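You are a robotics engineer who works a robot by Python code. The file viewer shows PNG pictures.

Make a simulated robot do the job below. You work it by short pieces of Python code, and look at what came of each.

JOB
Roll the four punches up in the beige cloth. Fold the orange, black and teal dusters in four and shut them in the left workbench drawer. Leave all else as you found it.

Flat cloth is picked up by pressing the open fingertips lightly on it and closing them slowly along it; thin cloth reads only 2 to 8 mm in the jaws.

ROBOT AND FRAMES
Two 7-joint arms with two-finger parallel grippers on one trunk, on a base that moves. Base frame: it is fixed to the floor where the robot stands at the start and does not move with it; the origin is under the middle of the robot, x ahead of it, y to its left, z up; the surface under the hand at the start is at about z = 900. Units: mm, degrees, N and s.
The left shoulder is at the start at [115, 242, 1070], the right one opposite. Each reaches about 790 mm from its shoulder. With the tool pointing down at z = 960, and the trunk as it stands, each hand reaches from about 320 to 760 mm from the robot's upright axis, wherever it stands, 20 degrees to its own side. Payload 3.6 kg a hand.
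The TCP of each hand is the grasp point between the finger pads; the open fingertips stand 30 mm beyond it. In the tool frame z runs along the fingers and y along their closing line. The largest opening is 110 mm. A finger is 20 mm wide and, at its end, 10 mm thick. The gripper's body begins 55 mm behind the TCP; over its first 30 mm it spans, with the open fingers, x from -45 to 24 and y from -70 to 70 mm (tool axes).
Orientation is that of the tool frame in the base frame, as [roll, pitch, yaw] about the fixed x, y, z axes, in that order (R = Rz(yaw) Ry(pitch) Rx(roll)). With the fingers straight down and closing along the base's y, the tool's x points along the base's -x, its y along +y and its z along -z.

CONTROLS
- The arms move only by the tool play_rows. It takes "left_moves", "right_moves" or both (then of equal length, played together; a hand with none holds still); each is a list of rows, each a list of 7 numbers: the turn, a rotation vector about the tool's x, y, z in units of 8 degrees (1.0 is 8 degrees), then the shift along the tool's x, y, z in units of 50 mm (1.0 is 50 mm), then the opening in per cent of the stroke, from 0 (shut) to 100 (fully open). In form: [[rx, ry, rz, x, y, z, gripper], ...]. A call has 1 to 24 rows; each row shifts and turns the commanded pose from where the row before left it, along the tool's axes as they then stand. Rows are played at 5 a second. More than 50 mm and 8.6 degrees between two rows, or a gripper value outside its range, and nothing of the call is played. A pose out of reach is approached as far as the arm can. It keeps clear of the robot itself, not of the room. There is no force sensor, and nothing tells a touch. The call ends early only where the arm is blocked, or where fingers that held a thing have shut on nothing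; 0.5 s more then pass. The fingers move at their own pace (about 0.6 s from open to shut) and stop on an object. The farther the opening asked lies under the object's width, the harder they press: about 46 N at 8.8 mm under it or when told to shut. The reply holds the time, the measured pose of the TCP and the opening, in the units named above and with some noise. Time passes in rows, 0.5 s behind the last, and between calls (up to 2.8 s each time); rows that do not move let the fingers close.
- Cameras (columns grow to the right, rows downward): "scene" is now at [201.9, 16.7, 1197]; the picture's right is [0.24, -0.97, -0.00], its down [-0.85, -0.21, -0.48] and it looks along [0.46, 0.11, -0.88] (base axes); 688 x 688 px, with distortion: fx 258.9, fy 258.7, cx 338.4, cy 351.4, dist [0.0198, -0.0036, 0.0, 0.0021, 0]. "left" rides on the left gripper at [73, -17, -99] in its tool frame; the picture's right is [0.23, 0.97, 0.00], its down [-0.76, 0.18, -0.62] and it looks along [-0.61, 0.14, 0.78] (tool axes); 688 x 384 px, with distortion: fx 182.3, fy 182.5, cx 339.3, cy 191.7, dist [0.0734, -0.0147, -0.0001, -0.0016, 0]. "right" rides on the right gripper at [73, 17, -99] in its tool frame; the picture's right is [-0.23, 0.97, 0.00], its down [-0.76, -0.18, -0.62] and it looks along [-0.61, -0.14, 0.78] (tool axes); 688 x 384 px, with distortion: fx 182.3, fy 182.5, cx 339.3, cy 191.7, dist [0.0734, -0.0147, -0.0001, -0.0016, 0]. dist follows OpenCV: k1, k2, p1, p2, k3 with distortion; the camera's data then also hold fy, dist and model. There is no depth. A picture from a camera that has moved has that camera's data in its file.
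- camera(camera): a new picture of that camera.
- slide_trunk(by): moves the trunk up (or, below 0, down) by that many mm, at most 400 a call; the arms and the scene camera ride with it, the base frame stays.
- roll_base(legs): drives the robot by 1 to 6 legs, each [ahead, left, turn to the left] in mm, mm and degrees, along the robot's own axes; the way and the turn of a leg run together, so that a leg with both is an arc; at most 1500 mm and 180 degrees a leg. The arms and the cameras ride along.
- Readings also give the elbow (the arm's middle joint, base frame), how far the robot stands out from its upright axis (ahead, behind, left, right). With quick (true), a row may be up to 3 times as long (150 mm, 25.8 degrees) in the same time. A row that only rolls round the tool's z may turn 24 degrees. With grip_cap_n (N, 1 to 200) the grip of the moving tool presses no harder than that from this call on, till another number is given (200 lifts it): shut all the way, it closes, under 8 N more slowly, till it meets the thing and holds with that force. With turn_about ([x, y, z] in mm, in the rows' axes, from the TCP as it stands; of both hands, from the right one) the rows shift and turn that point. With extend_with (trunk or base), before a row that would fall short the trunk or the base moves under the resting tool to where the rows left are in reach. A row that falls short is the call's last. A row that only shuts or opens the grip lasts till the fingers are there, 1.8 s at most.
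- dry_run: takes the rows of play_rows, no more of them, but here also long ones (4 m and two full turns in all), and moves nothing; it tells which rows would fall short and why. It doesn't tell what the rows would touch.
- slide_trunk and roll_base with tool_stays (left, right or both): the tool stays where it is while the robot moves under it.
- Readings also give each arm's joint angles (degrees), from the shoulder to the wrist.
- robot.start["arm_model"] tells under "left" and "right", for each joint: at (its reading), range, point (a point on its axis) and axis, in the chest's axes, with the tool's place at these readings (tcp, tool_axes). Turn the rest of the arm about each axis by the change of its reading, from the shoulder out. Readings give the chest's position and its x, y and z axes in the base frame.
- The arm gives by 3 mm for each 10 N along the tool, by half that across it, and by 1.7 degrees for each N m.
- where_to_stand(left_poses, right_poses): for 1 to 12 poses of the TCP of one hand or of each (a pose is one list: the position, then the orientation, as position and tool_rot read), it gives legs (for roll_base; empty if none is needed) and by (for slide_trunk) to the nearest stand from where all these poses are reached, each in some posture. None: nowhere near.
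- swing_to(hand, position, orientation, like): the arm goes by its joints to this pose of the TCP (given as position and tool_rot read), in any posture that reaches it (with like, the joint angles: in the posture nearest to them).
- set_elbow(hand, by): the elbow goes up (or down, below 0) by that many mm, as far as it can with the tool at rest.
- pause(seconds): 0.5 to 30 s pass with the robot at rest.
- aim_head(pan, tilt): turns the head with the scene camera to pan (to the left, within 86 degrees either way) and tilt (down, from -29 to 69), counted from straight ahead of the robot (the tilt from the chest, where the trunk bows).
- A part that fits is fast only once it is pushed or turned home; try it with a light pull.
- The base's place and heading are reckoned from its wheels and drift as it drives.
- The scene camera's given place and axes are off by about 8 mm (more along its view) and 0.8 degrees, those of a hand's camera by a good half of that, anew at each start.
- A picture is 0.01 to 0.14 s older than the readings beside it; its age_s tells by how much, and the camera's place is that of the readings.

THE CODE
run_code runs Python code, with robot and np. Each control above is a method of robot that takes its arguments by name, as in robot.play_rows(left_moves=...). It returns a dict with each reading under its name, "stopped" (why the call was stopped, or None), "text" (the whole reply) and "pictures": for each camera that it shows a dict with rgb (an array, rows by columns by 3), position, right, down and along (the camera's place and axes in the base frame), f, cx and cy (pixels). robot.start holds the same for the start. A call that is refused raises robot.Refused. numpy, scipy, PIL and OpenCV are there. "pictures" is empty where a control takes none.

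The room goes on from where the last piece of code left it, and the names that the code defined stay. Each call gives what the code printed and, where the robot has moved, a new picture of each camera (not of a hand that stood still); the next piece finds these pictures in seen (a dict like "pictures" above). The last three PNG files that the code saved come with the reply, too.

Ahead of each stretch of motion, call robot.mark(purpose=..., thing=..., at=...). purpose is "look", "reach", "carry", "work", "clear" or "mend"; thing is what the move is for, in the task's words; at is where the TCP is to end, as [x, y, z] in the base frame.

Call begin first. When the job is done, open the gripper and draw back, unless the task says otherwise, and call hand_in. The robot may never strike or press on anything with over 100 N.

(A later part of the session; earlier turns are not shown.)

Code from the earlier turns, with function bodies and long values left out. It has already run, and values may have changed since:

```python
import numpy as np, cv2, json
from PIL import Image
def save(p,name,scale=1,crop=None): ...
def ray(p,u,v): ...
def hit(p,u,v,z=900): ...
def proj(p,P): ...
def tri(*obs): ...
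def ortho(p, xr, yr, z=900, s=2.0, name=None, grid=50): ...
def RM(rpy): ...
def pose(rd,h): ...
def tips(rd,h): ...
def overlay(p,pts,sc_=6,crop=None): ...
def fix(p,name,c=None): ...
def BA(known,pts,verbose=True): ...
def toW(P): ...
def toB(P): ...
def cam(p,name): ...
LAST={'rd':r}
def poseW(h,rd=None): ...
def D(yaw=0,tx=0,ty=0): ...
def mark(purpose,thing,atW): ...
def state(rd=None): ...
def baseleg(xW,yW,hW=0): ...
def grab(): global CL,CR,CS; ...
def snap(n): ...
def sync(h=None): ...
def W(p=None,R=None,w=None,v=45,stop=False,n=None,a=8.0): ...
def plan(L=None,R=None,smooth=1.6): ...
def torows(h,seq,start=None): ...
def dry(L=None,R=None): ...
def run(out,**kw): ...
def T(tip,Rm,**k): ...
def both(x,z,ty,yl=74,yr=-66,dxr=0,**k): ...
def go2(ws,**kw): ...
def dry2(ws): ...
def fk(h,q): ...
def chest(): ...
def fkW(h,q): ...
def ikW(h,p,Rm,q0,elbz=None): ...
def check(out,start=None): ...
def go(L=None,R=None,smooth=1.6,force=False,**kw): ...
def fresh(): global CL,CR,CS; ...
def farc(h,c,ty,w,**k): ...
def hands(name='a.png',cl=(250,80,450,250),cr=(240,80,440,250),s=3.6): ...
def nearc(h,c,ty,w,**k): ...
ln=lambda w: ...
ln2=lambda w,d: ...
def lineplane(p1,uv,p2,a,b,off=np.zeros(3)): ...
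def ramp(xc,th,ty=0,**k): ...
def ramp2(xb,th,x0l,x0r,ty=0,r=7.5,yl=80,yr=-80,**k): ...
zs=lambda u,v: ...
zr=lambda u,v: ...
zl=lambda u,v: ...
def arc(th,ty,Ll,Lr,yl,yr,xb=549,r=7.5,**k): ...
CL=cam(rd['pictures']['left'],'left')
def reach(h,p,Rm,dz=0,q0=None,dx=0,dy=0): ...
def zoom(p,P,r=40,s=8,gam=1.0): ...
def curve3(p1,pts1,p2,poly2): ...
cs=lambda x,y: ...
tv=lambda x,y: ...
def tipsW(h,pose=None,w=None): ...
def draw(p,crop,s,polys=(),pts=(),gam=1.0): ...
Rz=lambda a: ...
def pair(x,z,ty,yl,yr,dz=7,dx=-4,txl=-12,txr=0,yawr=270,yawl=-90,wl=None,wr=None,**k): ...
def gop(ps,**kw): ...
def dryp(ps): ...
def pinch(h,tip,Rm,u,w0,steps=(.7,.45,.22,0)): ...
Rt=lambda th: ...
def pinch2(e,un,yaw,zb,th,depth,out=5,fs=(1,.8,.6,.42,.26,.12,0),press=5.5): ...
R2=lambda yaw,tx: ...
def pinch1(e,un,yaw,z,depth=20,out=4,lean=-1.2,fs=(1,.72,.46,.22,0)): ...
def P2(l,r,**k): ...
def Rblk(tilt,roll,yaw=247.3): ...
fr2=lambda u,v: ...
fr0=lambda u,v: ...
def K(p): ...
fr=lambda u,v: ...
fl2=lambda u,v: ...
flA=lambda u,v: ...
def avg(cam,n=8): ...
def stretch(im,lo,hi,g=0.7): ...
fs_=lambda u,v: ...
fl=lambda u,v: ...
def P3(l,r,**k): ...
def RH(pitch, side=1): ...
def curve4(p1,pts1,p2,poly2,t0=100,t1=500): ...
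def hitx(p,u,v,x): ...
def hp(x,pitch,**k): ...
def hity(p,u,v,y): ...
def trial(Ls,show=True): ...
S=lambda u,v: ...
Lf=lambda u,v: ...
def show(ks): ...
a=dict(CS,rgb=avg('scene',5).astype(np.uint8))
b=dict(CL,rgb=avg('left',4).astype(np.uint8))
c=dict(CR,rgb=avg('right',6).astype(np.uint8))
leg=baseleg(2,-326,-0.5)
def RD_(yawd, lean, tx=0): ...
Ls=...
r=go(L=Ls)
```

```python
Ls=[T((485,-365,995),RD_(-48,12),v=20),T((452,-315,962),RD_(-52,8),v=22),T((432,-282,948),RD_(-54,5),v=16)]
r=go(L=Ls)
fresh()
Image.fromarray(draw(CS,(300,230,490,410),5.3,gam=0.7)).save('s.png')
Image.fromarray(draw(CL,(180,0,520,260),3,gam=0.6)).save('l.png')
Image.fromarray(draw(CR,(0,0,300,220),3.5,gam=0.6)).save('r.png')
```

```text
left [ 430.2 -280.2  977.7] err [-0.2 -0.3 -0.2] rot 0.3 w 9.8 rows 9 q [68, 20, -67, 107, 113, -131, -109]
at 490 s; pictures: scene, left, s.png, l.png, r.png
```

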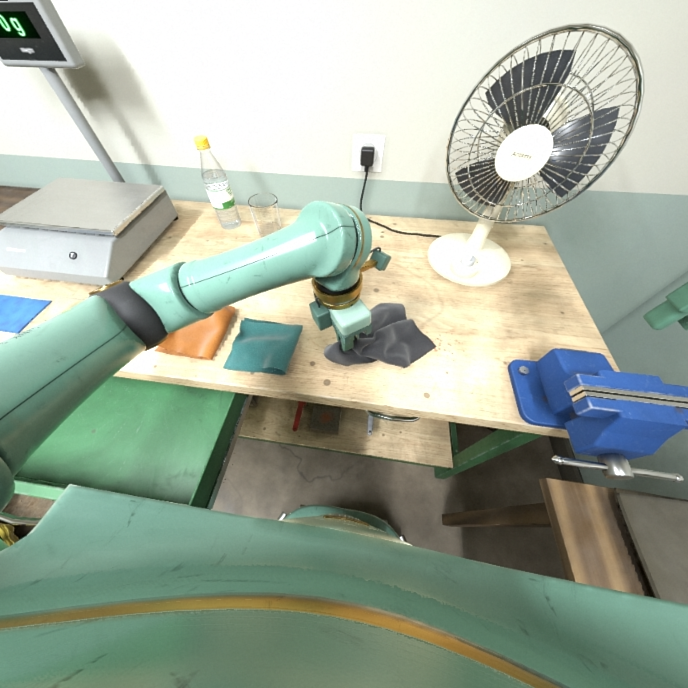

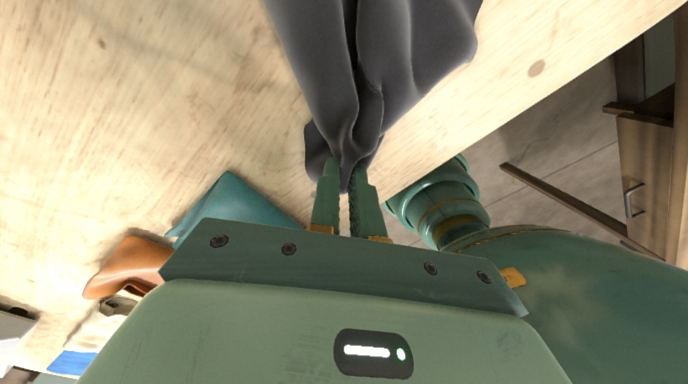

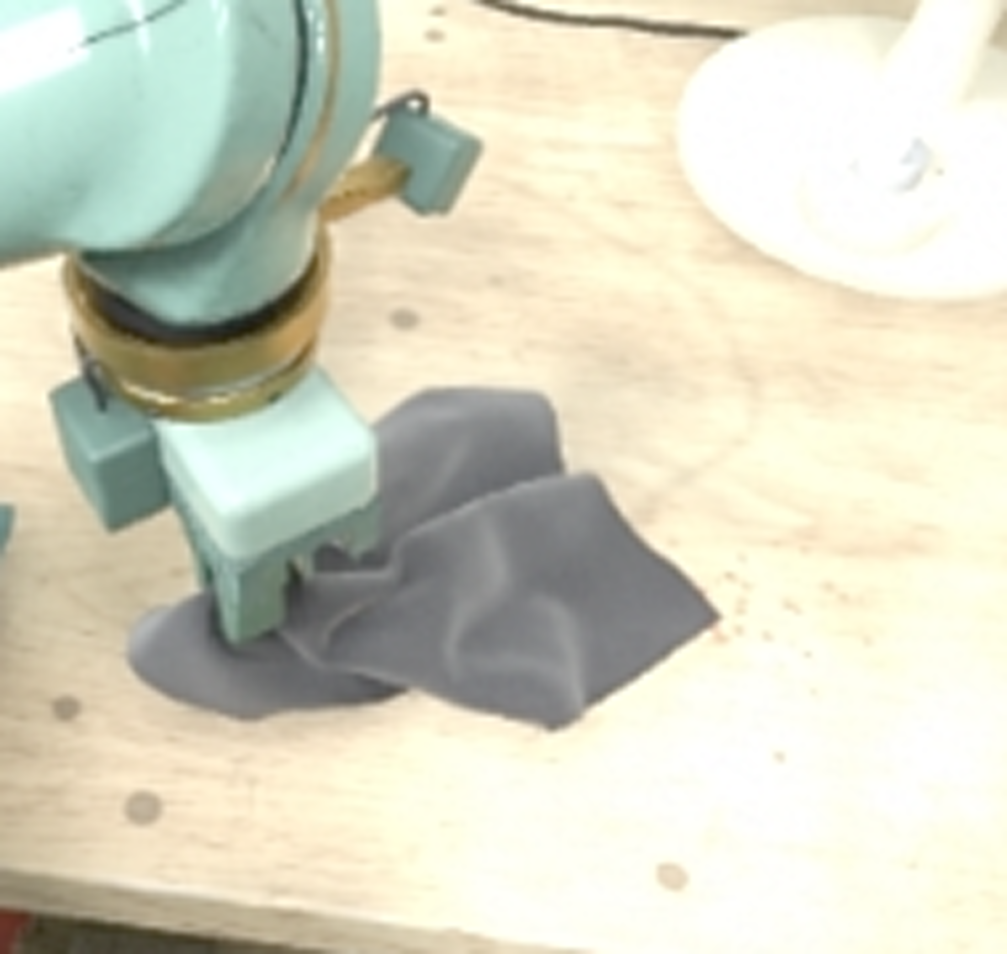

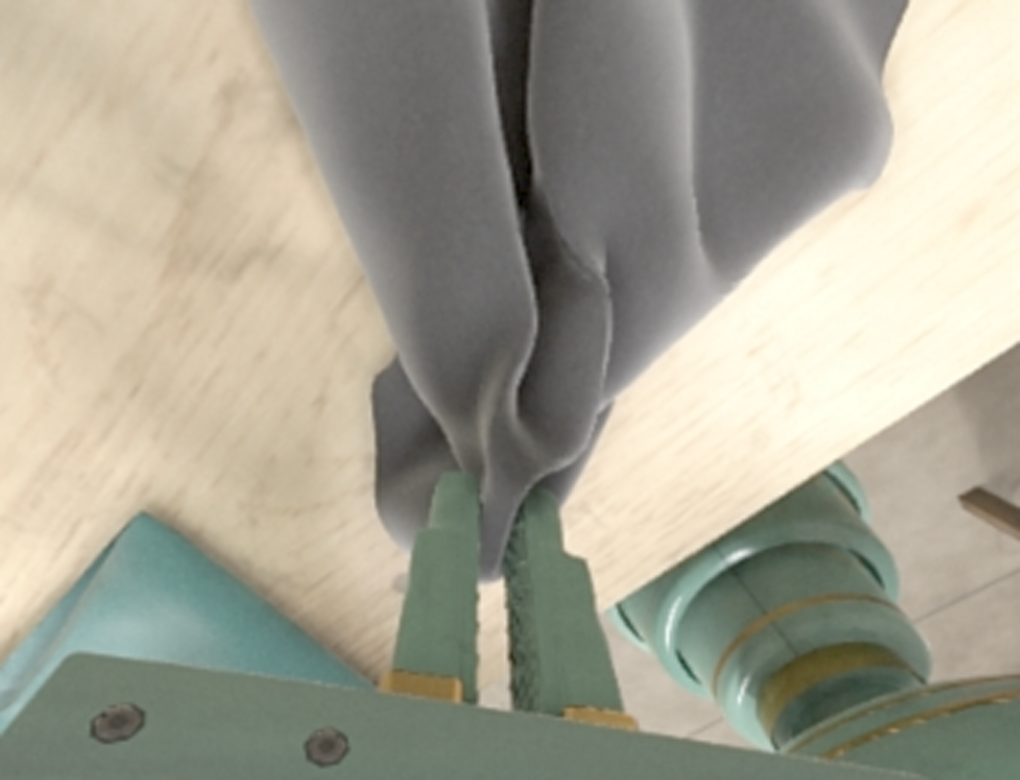

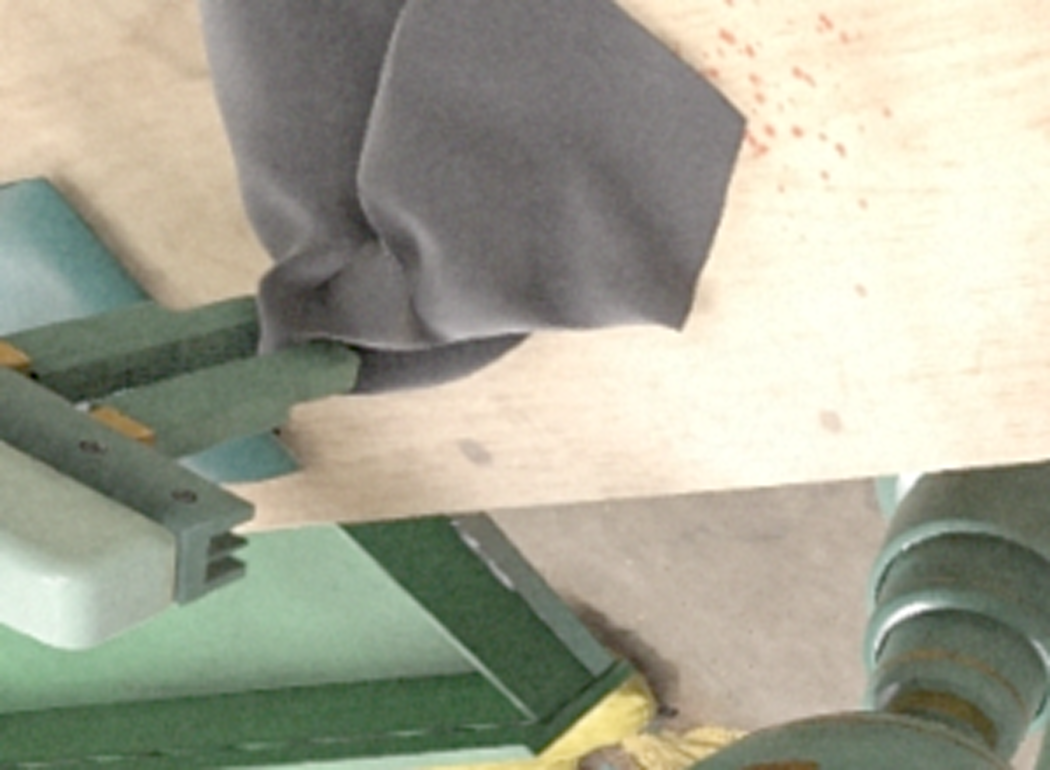

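```python
a=dict(CS,rgb=avg('scene',5).astype(np.uint8)); c=dict(CR,rgb=avg('right',6).astype(np.uint8))
ortho(a,(340,640),(-560,-180),z=901,s=3,name='o1.png',grid=20);
ortho(c,(340,640),(-560,-180),z=903,s=3,name='o2.png',grid=20);
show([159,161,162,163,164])
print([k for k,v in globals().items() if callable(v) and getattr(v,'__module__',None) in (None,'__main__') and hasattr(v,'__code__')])
```

```text
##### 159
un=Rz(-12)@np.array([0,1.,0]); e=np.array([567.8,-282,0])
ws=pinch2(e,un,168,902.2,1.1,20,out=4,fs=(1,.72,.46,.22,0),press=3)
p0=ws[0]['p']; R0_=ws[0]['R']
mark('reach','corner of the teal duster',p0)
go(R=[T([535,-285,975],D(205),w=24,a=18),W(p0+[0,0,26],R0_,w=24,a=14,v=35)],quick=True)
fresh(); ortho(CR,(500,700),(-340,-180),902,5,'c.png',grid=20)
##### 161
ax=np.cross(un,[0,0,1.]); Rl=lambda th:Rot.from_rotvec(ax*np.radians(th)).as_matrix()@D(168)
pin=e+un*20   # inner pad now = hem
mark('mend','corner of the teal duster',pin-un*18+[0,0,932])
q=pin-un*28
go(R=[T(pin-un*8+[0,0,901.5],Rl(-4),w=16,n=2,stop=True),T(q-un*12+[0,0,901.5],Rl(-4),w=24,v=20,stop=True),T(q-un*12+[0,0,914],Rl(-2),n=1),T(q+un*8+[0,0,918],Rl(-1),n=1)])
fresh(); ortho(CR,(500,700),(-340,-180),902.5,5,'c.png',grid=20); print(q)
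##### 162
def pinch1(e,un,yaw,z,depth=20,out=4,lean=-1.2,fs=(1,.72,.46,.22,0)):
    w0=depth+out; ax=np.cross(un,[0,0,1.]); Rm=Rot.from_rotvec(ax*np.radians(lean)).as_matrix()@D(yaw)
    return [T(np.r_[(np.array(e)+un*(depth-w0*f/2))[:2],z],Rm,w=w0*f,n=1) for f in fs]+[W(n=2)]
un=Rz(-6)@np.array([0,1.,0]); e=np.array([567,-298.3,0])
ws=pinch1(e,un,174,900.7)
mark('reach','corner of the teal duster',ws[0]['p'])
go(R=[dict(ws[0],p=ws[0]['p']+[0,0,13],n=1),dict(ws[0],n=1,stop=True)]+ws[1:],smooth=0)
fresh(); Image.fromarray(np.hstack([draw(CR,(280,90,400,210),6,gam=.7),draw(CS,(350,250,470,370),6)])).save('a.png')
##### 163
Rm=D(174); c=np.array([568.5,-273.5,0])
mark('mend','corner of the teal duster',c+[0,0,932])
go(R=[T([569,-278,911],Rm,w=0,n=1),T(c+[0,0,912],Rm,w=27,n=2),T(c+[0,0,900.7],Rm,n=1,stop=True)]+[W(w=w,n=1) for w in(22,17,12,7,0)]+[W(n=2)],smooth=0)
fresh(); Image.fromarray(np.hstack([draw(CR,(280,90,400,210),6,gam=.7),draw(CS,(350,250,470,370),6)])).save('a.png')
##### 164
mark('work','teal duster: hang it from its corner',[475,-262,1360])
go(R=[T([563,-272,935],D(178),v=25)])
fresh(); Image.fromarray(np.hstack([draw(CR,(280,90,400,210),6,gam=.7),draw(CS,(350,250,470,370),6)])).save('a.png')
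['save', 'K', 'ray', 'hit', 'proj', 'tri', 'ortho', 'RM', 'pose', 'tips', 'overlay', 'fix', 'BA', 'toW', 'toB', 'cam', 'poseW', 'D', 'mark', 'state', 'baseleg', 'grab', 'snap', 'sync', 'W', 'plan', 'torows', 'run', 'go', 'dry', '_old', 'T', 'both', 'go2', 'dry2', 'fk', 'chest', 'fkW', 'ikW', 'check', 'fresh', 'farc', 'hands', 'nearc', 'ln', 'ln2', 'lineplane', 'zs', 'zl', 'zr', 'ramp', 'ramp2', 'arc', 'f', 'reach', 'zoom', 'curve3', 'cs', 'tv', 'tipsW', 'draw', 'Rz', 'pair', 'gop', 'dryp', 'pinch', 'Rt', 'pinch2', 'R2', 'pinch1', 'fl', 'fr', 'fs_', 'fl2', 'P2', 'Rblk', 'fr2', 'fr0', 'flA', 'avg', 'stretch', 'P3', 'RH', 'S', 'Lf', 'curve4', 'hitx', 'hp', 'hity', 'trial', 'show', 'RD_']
at 490 s; pictures: o1.png, o2.png
```

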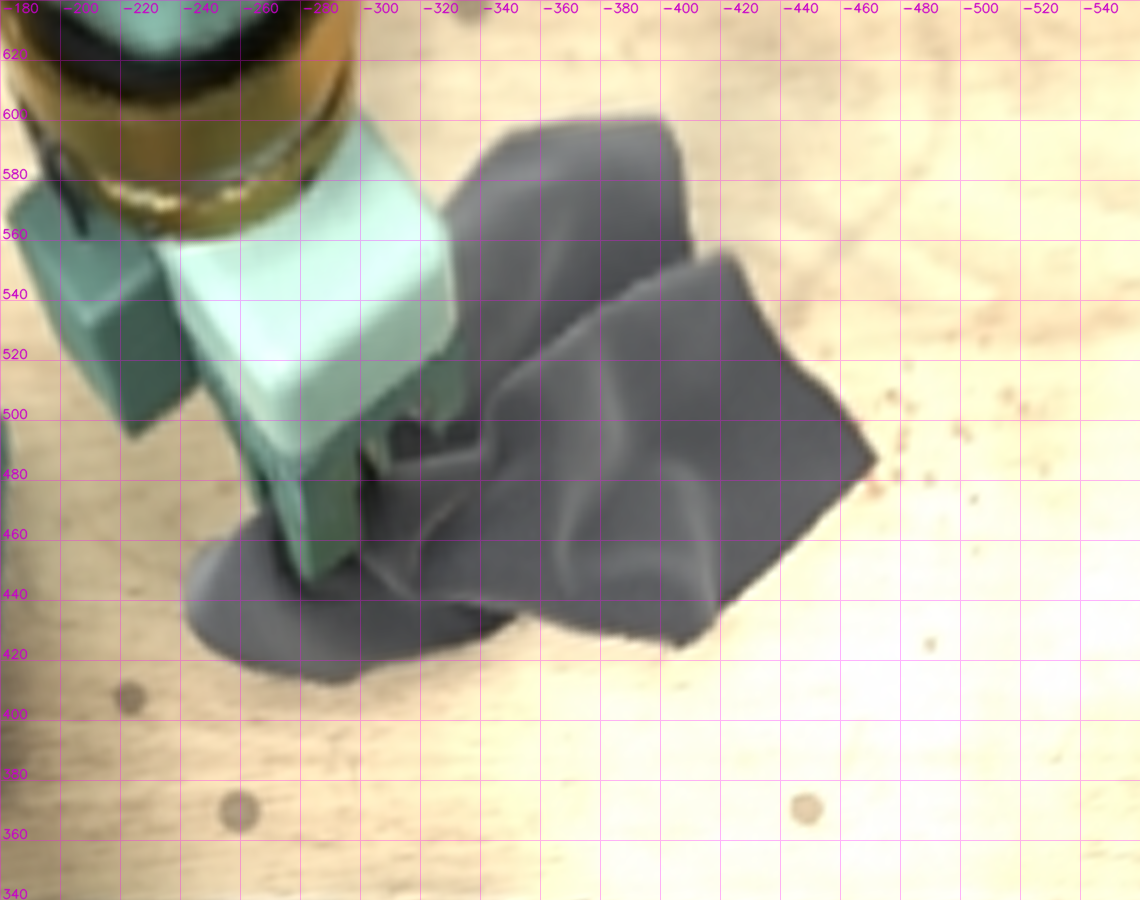

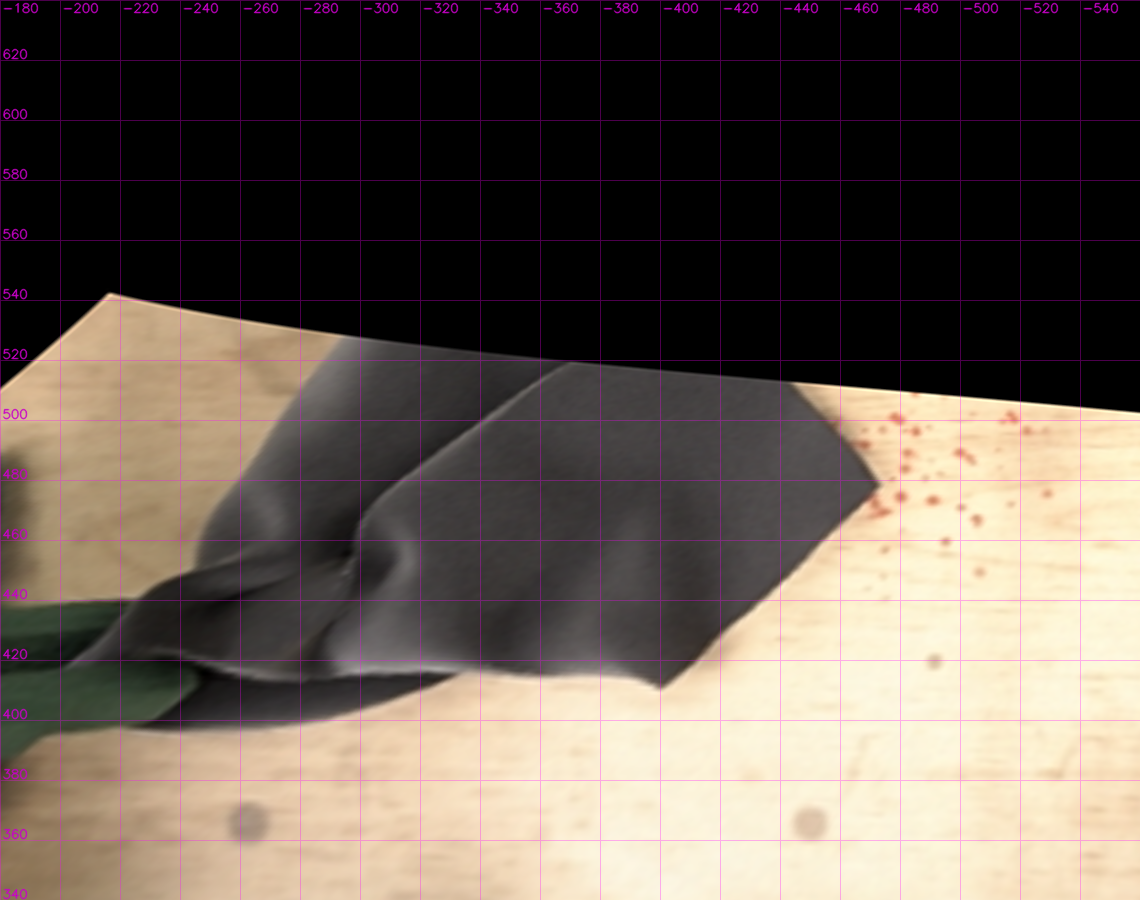

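```python
cn=np.array([479,-472.5,0]); t1=np.array([0.76,0.65,0]); n1=np.array([-0.65,0.76,0])
cc=cn+20.5*n1+14*t1; print(cc)
mark('mend','black duster corner',cc+[0,0,931])
Lw=[T((432,-282,948),RD_(-54,14)),T((432,-282,947),RD_(-54,23)),T((432,-282,946),RD_(-54,28))]
Rw=[T((420,-560,1090),D(198),w=25,v=45),T((465,-480,1010),D(213),v=40),T(cc+[0,0,945],D(220.5),v=28)]
r=go(L=Lw,R=Rw)
fresh()
c=dict(CR,rgb=avg('right',5).astype(np.uint8)); c['rgb']=(255*(c['rgb']/255.)**0.7).astype(np.uint8)
ortho(c,(420,560),(-510,-370),z=903,s=6,name='o2.png',grid=10);
```

```text
[ 476.3 -447.8    0. ]
left [ 424.  -271.3  972.4] err [ 0.3 -0.7 -0.1] rot 0.3 w 9.8 rows 8 q [47, 27, -50, 123, 85, -114, -128]
right [ 476.7 -448.4  974.4] err [ 0.3 -0.6 -0.6] rot 0.4 w 22.9 rows 8 q [106, 28, -113, 99, -109, 84, 4]
at 492 s; pictures: scene, right, left, o2.png
```

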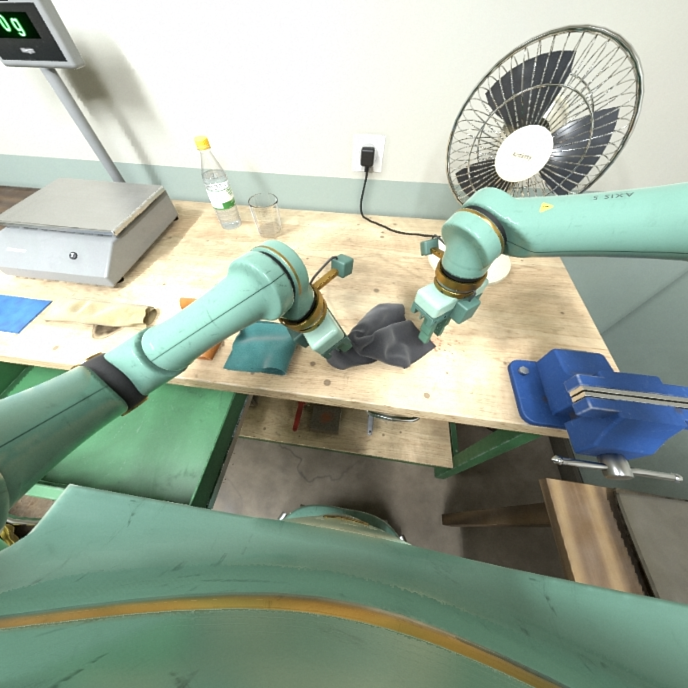

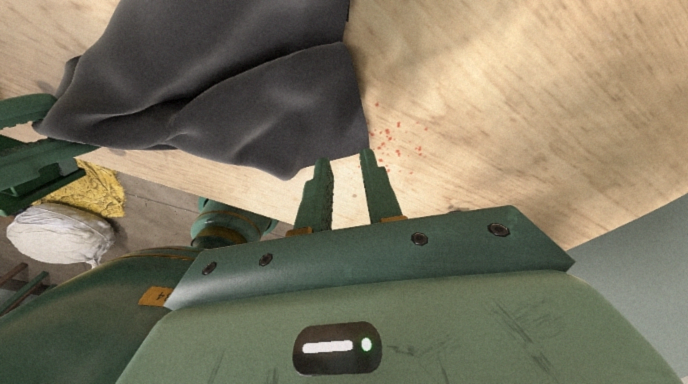

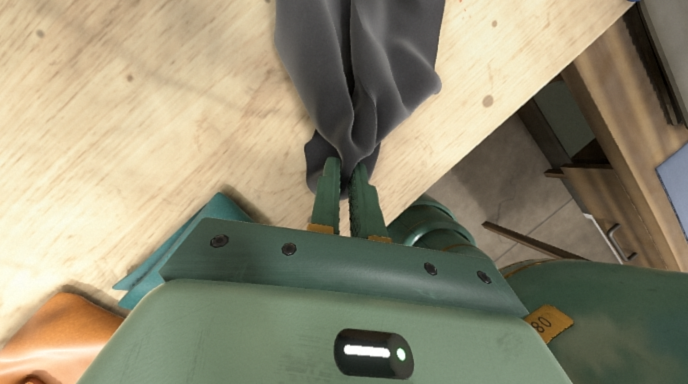

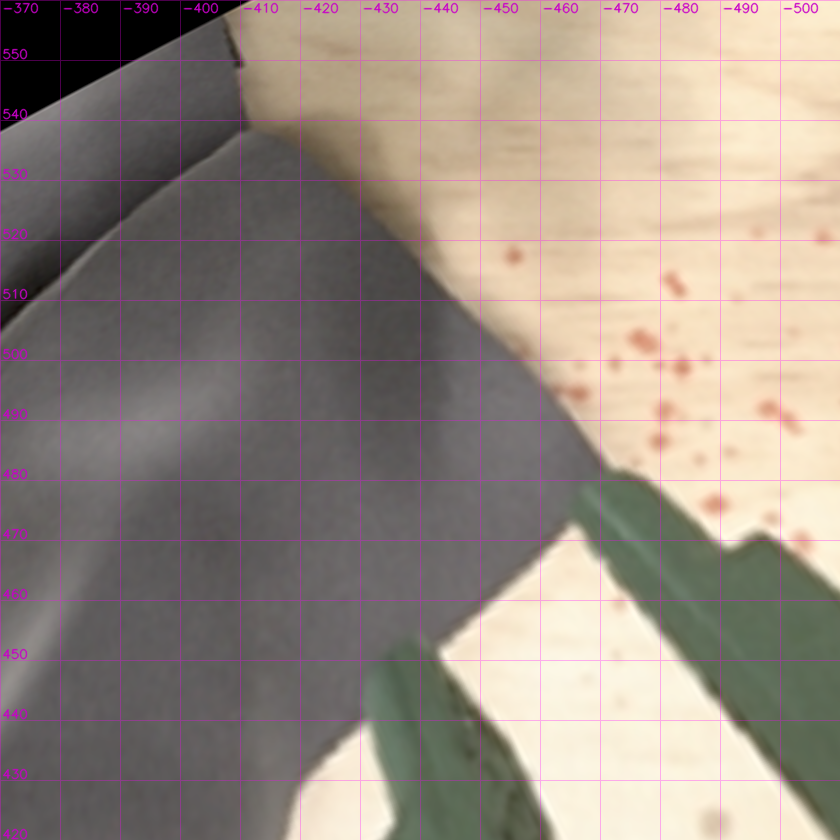

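```python
cc=np.array([479.5,-472.5,0])+21*n1+13*t1
Rm=D(220.5)
r=go(R=[T(cc+[0,0,915],Rm,w=27,v=22),T(cc+[0,0,900.7],Rm,v=9,stop=True)]+[W(w=w,n=1) for w in(22,17,12,7,0)]+[W(n=2)],smooth=0,grip_cap_n=30)
fresh(); Image.fromarray(np.hstack([draw(CR,(280,90,400,210),6,gam=.7),draw(CS,(360,270,480,390),6)])).save('a.png')
```

```text
right [ 476.3 -448.1  933.5] err [0.6 0.  2.8] rot 0.4 w 1.8 rows 10 q [101, 27, -114, 97, -112, 80, 5]
at 495 s; pictures: scene, right, a.png
```

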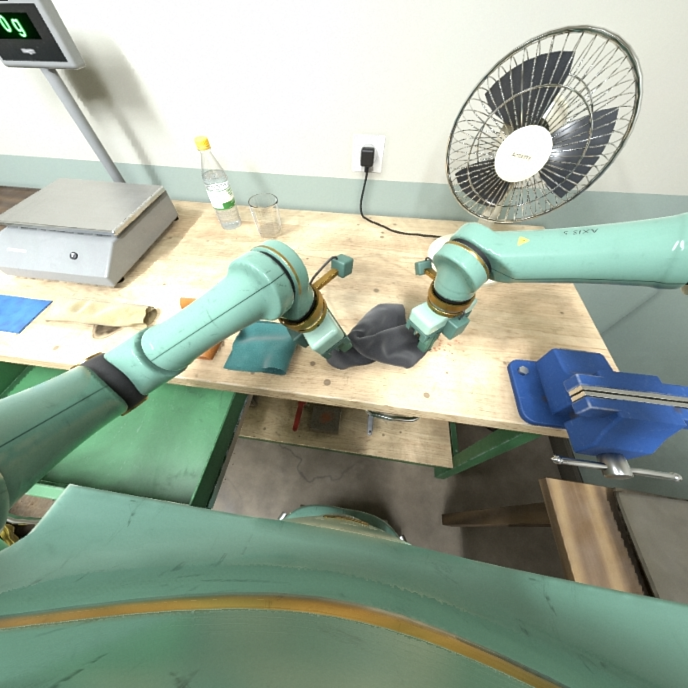

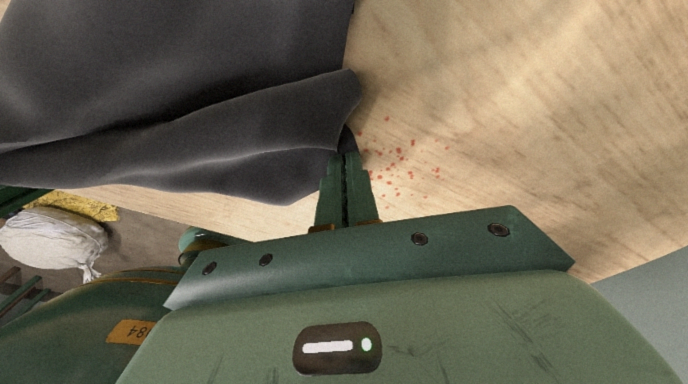

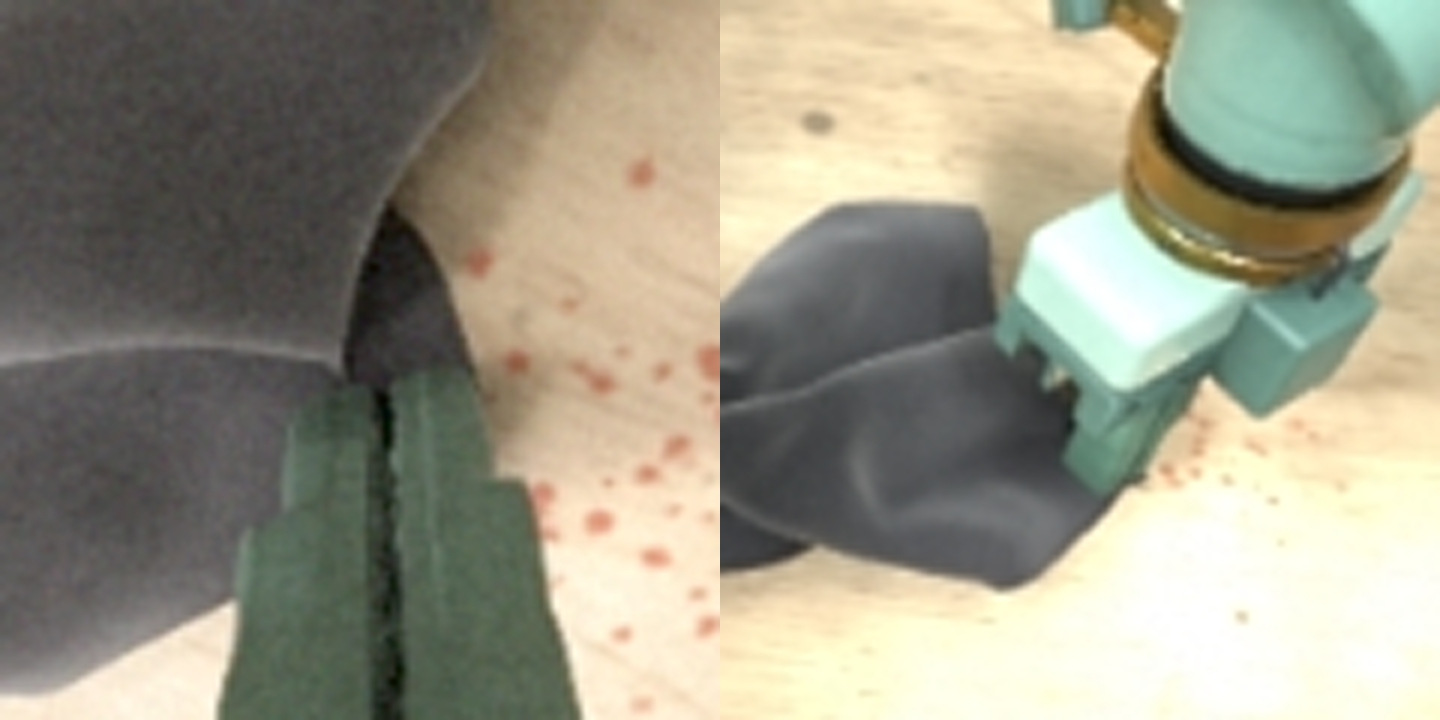

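```python
mark('mend','black duster: hang it between both hands',np.array([430,-450,1165]))
r=go(L=[T((432,-280,975),RD_(-54,26),v=14)],R=[T((470,-450,940),D(222),v=14)])
fresh(); Image.fromarray(np.hstack([draw(CR,(280,90,400,210),6,gam=.7),draw(CS,(360,270,480,390),6)])).save('a.png')
```

```text
left [ 423.5 -269.9 1002.1] err [-0.7 -0.5  0.1] rot 0.2 w 9.8 rows 3 q [54, 27, -52, 123, 94, -119, -121]
right [ 470.3 -450.8  969.7] err [ 0.3 -0.8 -0.3] rot 0.1 w 1.8 rows 3 q [106, 29, -113, 100, -110, 84, 3]
at 496 s; pictures: scene, right, left, a.png
```

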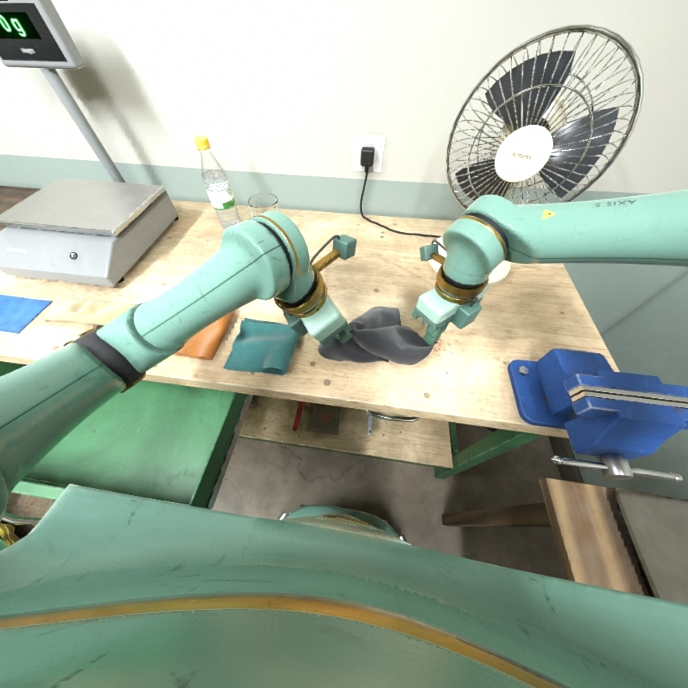

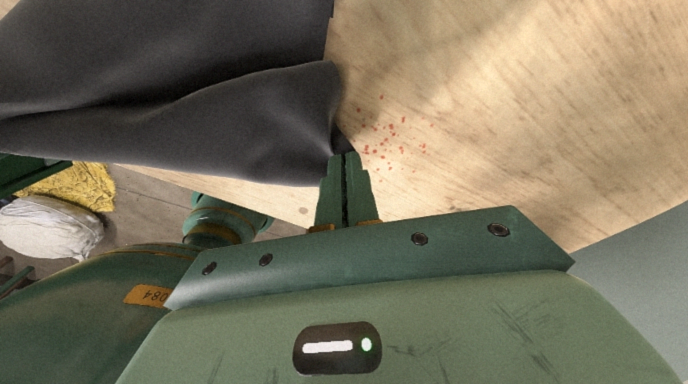

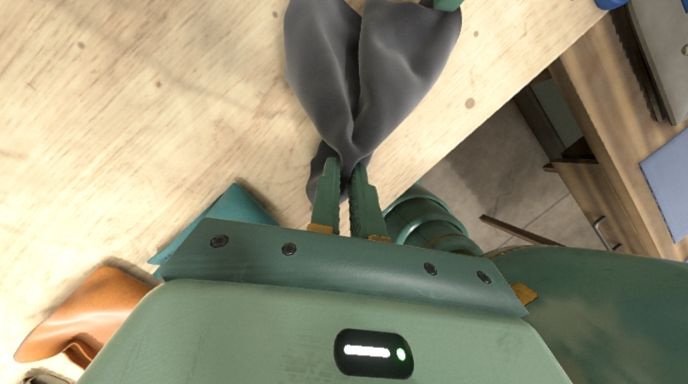

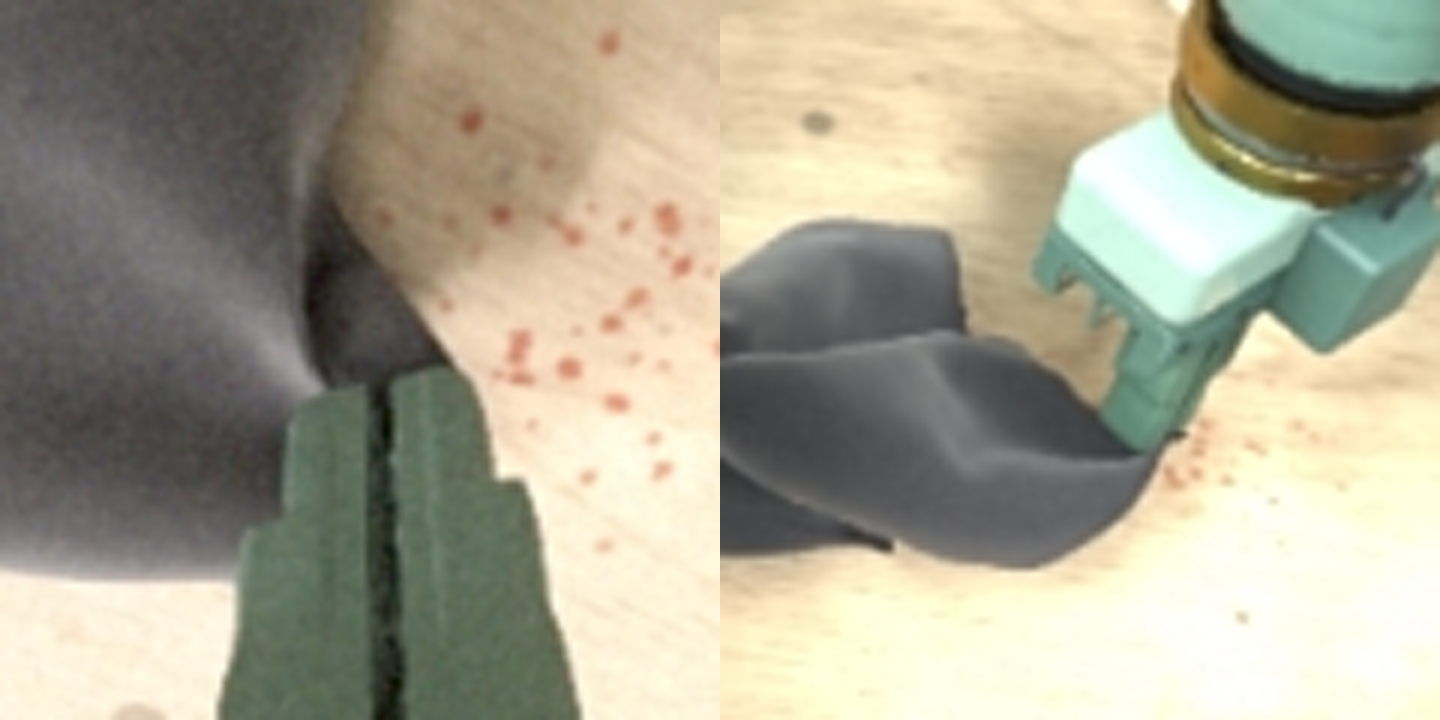

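```python
Lw=[T((425,-278,1050),RD_(-54,25),v=25),T((400,-276,1135),RD_(-54,24),v=25)]
Rw=[T((445,-450,1030),D(221),v=25),T((402,-452,1135),D(220),v=25)]
r=go(L=Lw,R=Rw)
fresh()
Image.fromarray(draw(CS,(290,230,520,420),4.5,gam=0.7)).save('s.png')
```

```text
left [ 392.6 -266.2 1162.2] err [-0.2 -0.1 -0.2] rot 0.2 w 9.8 rows 9 q [87, 29, -55, 125, 129, -126, -98]
right [ 402.3 -452.1 1164.8] err [ 0.3 -0.1 -0.2] rot 0.1 w 1.8 rows 9 q [128, 35, -103, 112, -96, 104, 1]
at 500 s; pictures: scene, right, left, s.png
```

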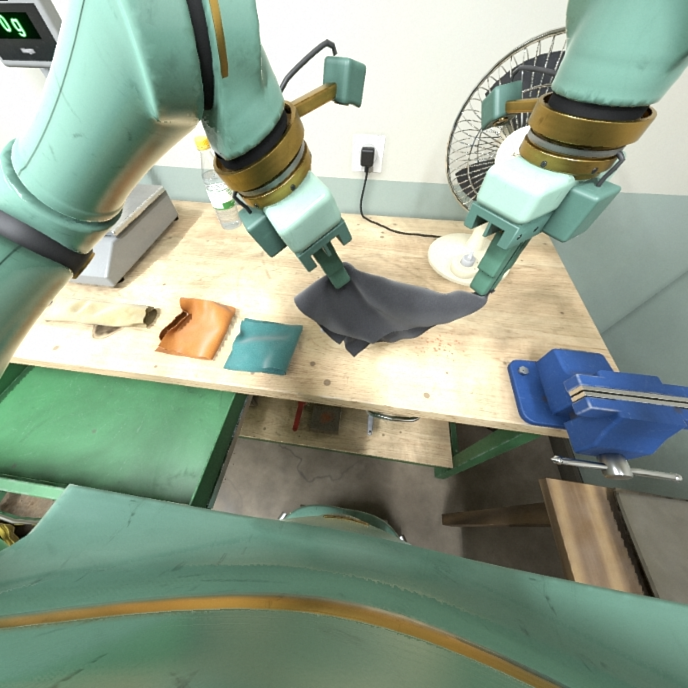

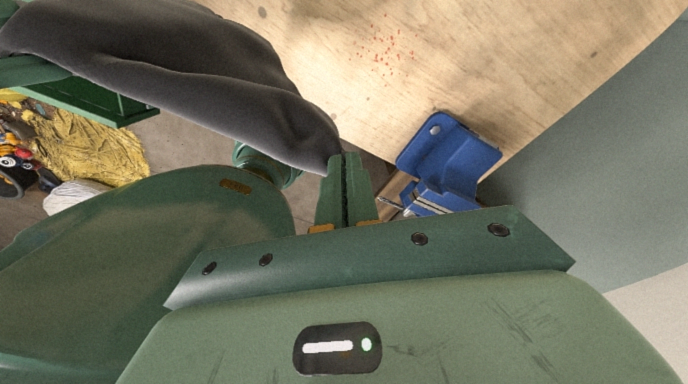

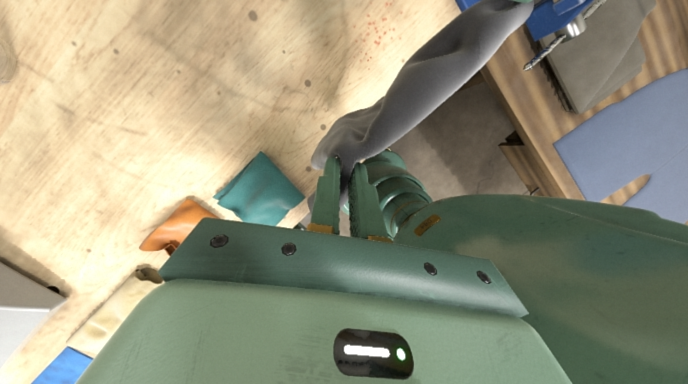

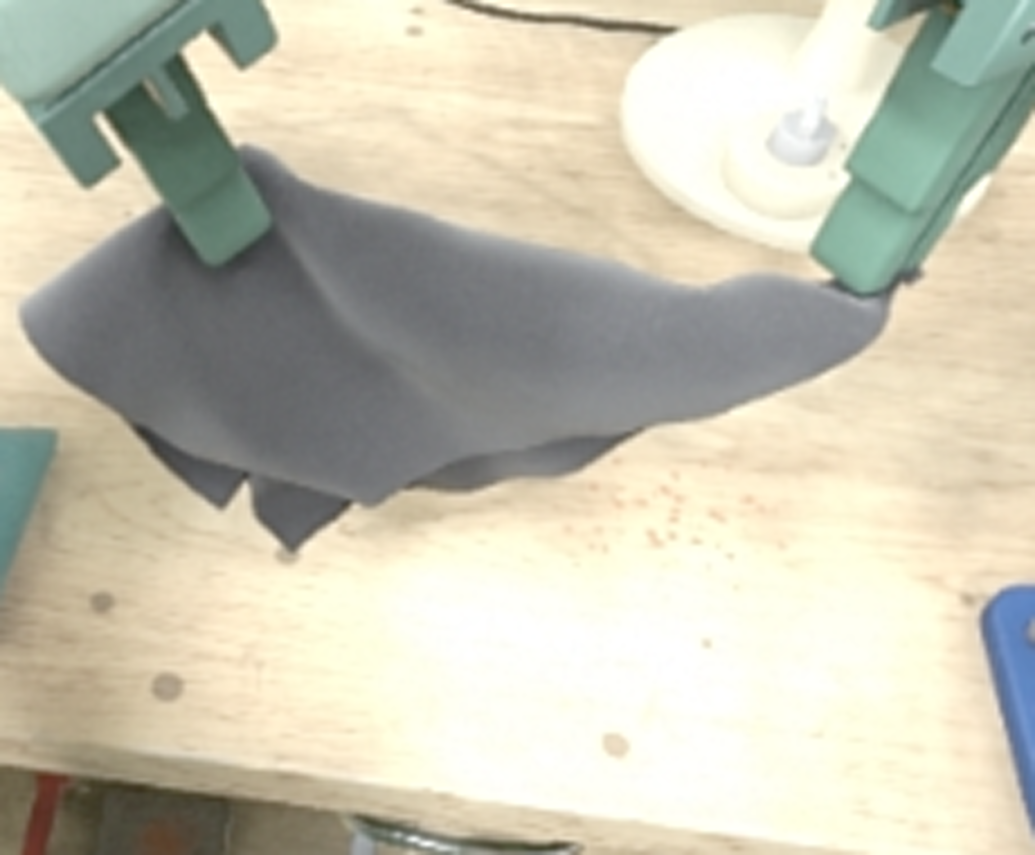

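```python
mark('mend','black duster: lay its second corner free',np.array([585,-270,960]))
pts=[(400,1108,22),(425,1078,20),(490,1020,26),(548,965,26),(588,932,20)]
Lw=[T((x,-276,z),RD_(-54,24),v=v) for x,z,v in pts]
Rw=[T((x+2,-452,z+5),D(220),v=v) for x,z,v in pts]
r=go(L=Lw,R=Rw)
fresh()
Image.fromarray(draw(CS,(290,230,520,420),4.5,gam=0.7)).save('s.png')
ortho(CS,(340,660),(-540,-160),z=901,s=3,name='o1.png',grid=20);
```

```text
left [ 580.2 -266.7  958.3] err [-0.6 -0.6 -1.1] rot 0.2 w 9.8 rows 13 q [58, 13, -43, 81, 82, -107, -156]
right [ 590.  -453.   965.9] err [-0.  -1.  -1.1] rot 0.1 w 1.8 rows 13 q [100, 16, -112, 62, -103, 88, -22]
at 504 s; pictures: scene, right, left, s.png, o1.png
```

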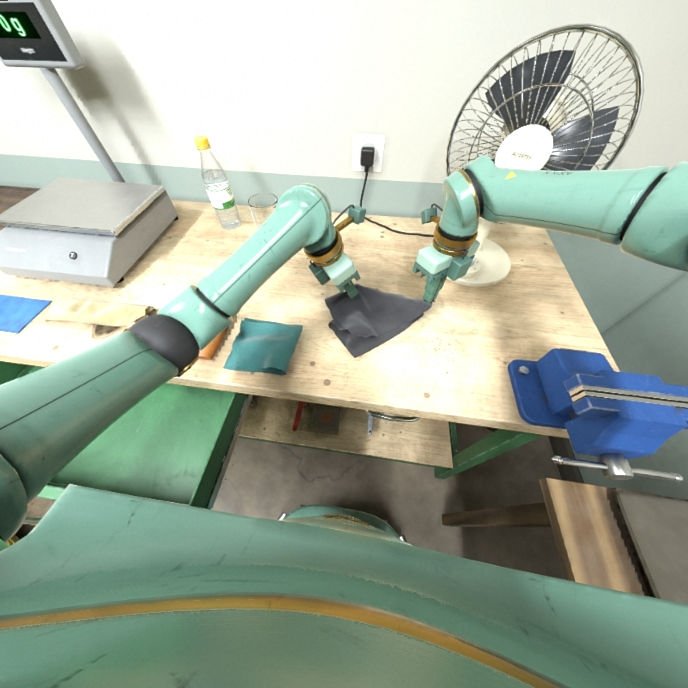

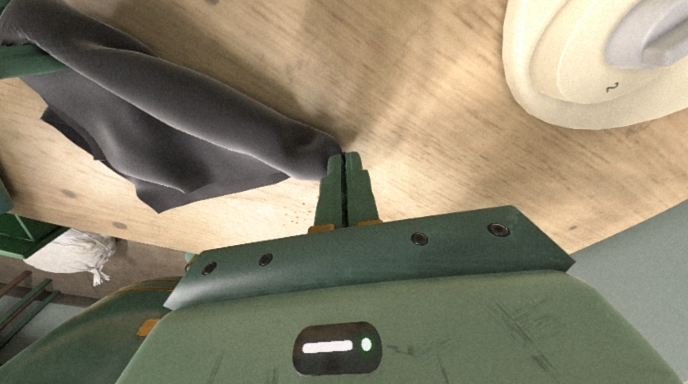

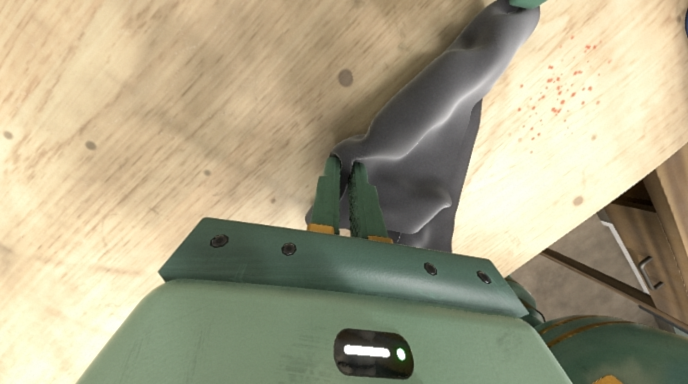

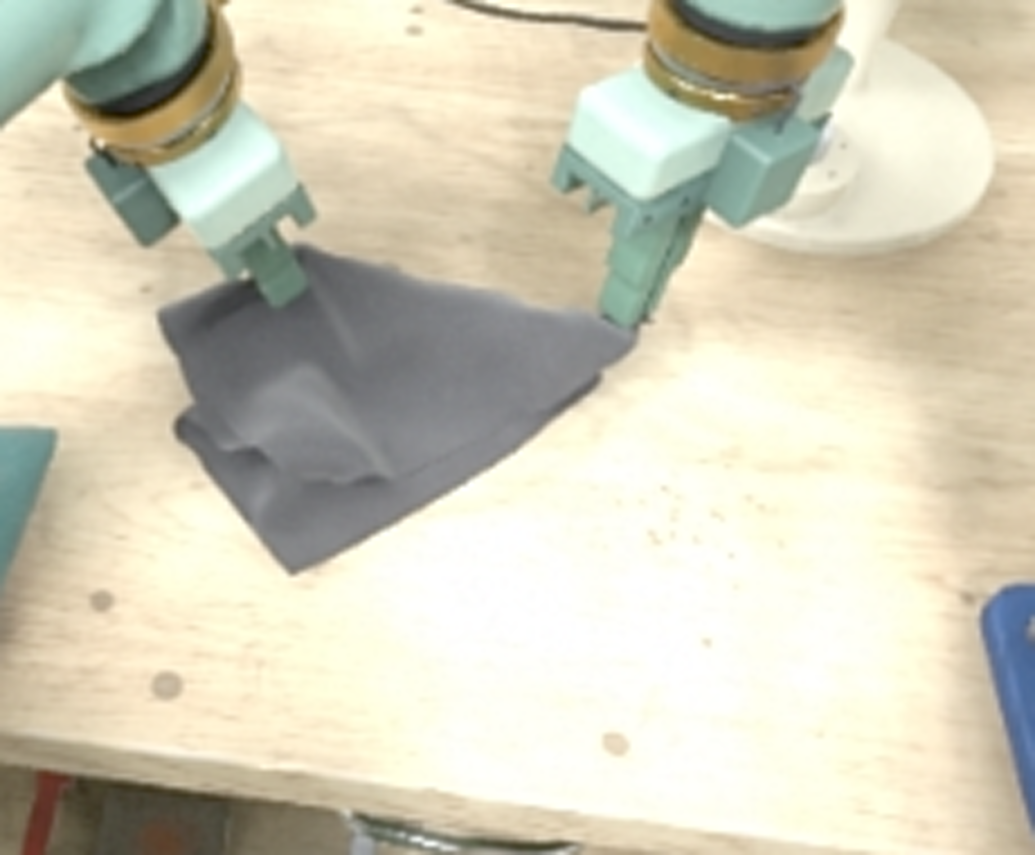

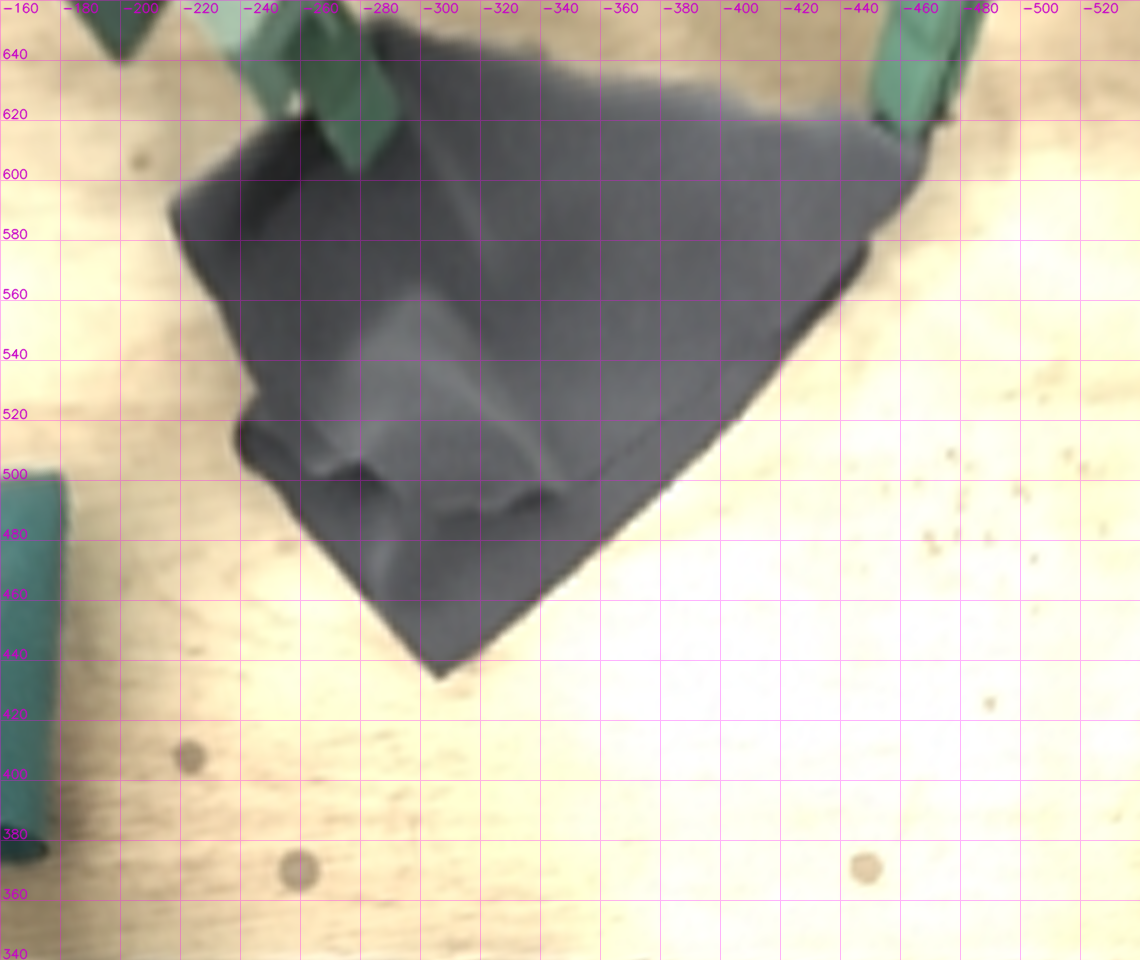

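```python
cn2=np.array([438,-300,0.]); n2=np.array([0.77,0.63,0]); t2=np.array([0.63,-0.77,0]); c2=cn2+21*n2+13*t2
mark('mend','black duster second corner',c2+[0,0,927])
Rp=RD_(-54,24)
r=go(L=[T((588,-276,926),Rp,n=1),W(w=27,n=2,stop=True),T((580,-268,955),Rp,v=15)])
Lw=[T((560,-262,975),RD_(-35,18),a=12),T((500,-275,980),D(-130),a=19),T(c2+[0,0,965],D(-65),a=19),T(c2+[0,0,945],D(-51),a=10)]
r=go(L=Lw,quick=True)
fresh()
b=dict(CL,rgb=avg('left',4).astype(np.uint8)); b['rgb']=(255*(b['rgb']/255.)**0.7).astype(np.uint8)
ortho(b,(400,540),(-370,-230),z=898.5,s=6,name='o2.png',grid=10);
```

```text
left [ 572.3 -258.1  982.1] err [-0.5  0.  -0.3] rot 0.2 w 26.8 rows 6 q [58, 14, -42, 85, 86, -113, -152]
left [ 462.  -297.2  974.3] err [-0.4 -0.5 -0.7] rot 0.4 w 26.8 rows 11 q [84, 16, -85, 93, 115, -113, 63]
at 508 s; pictures: scene, left, o2.png
```

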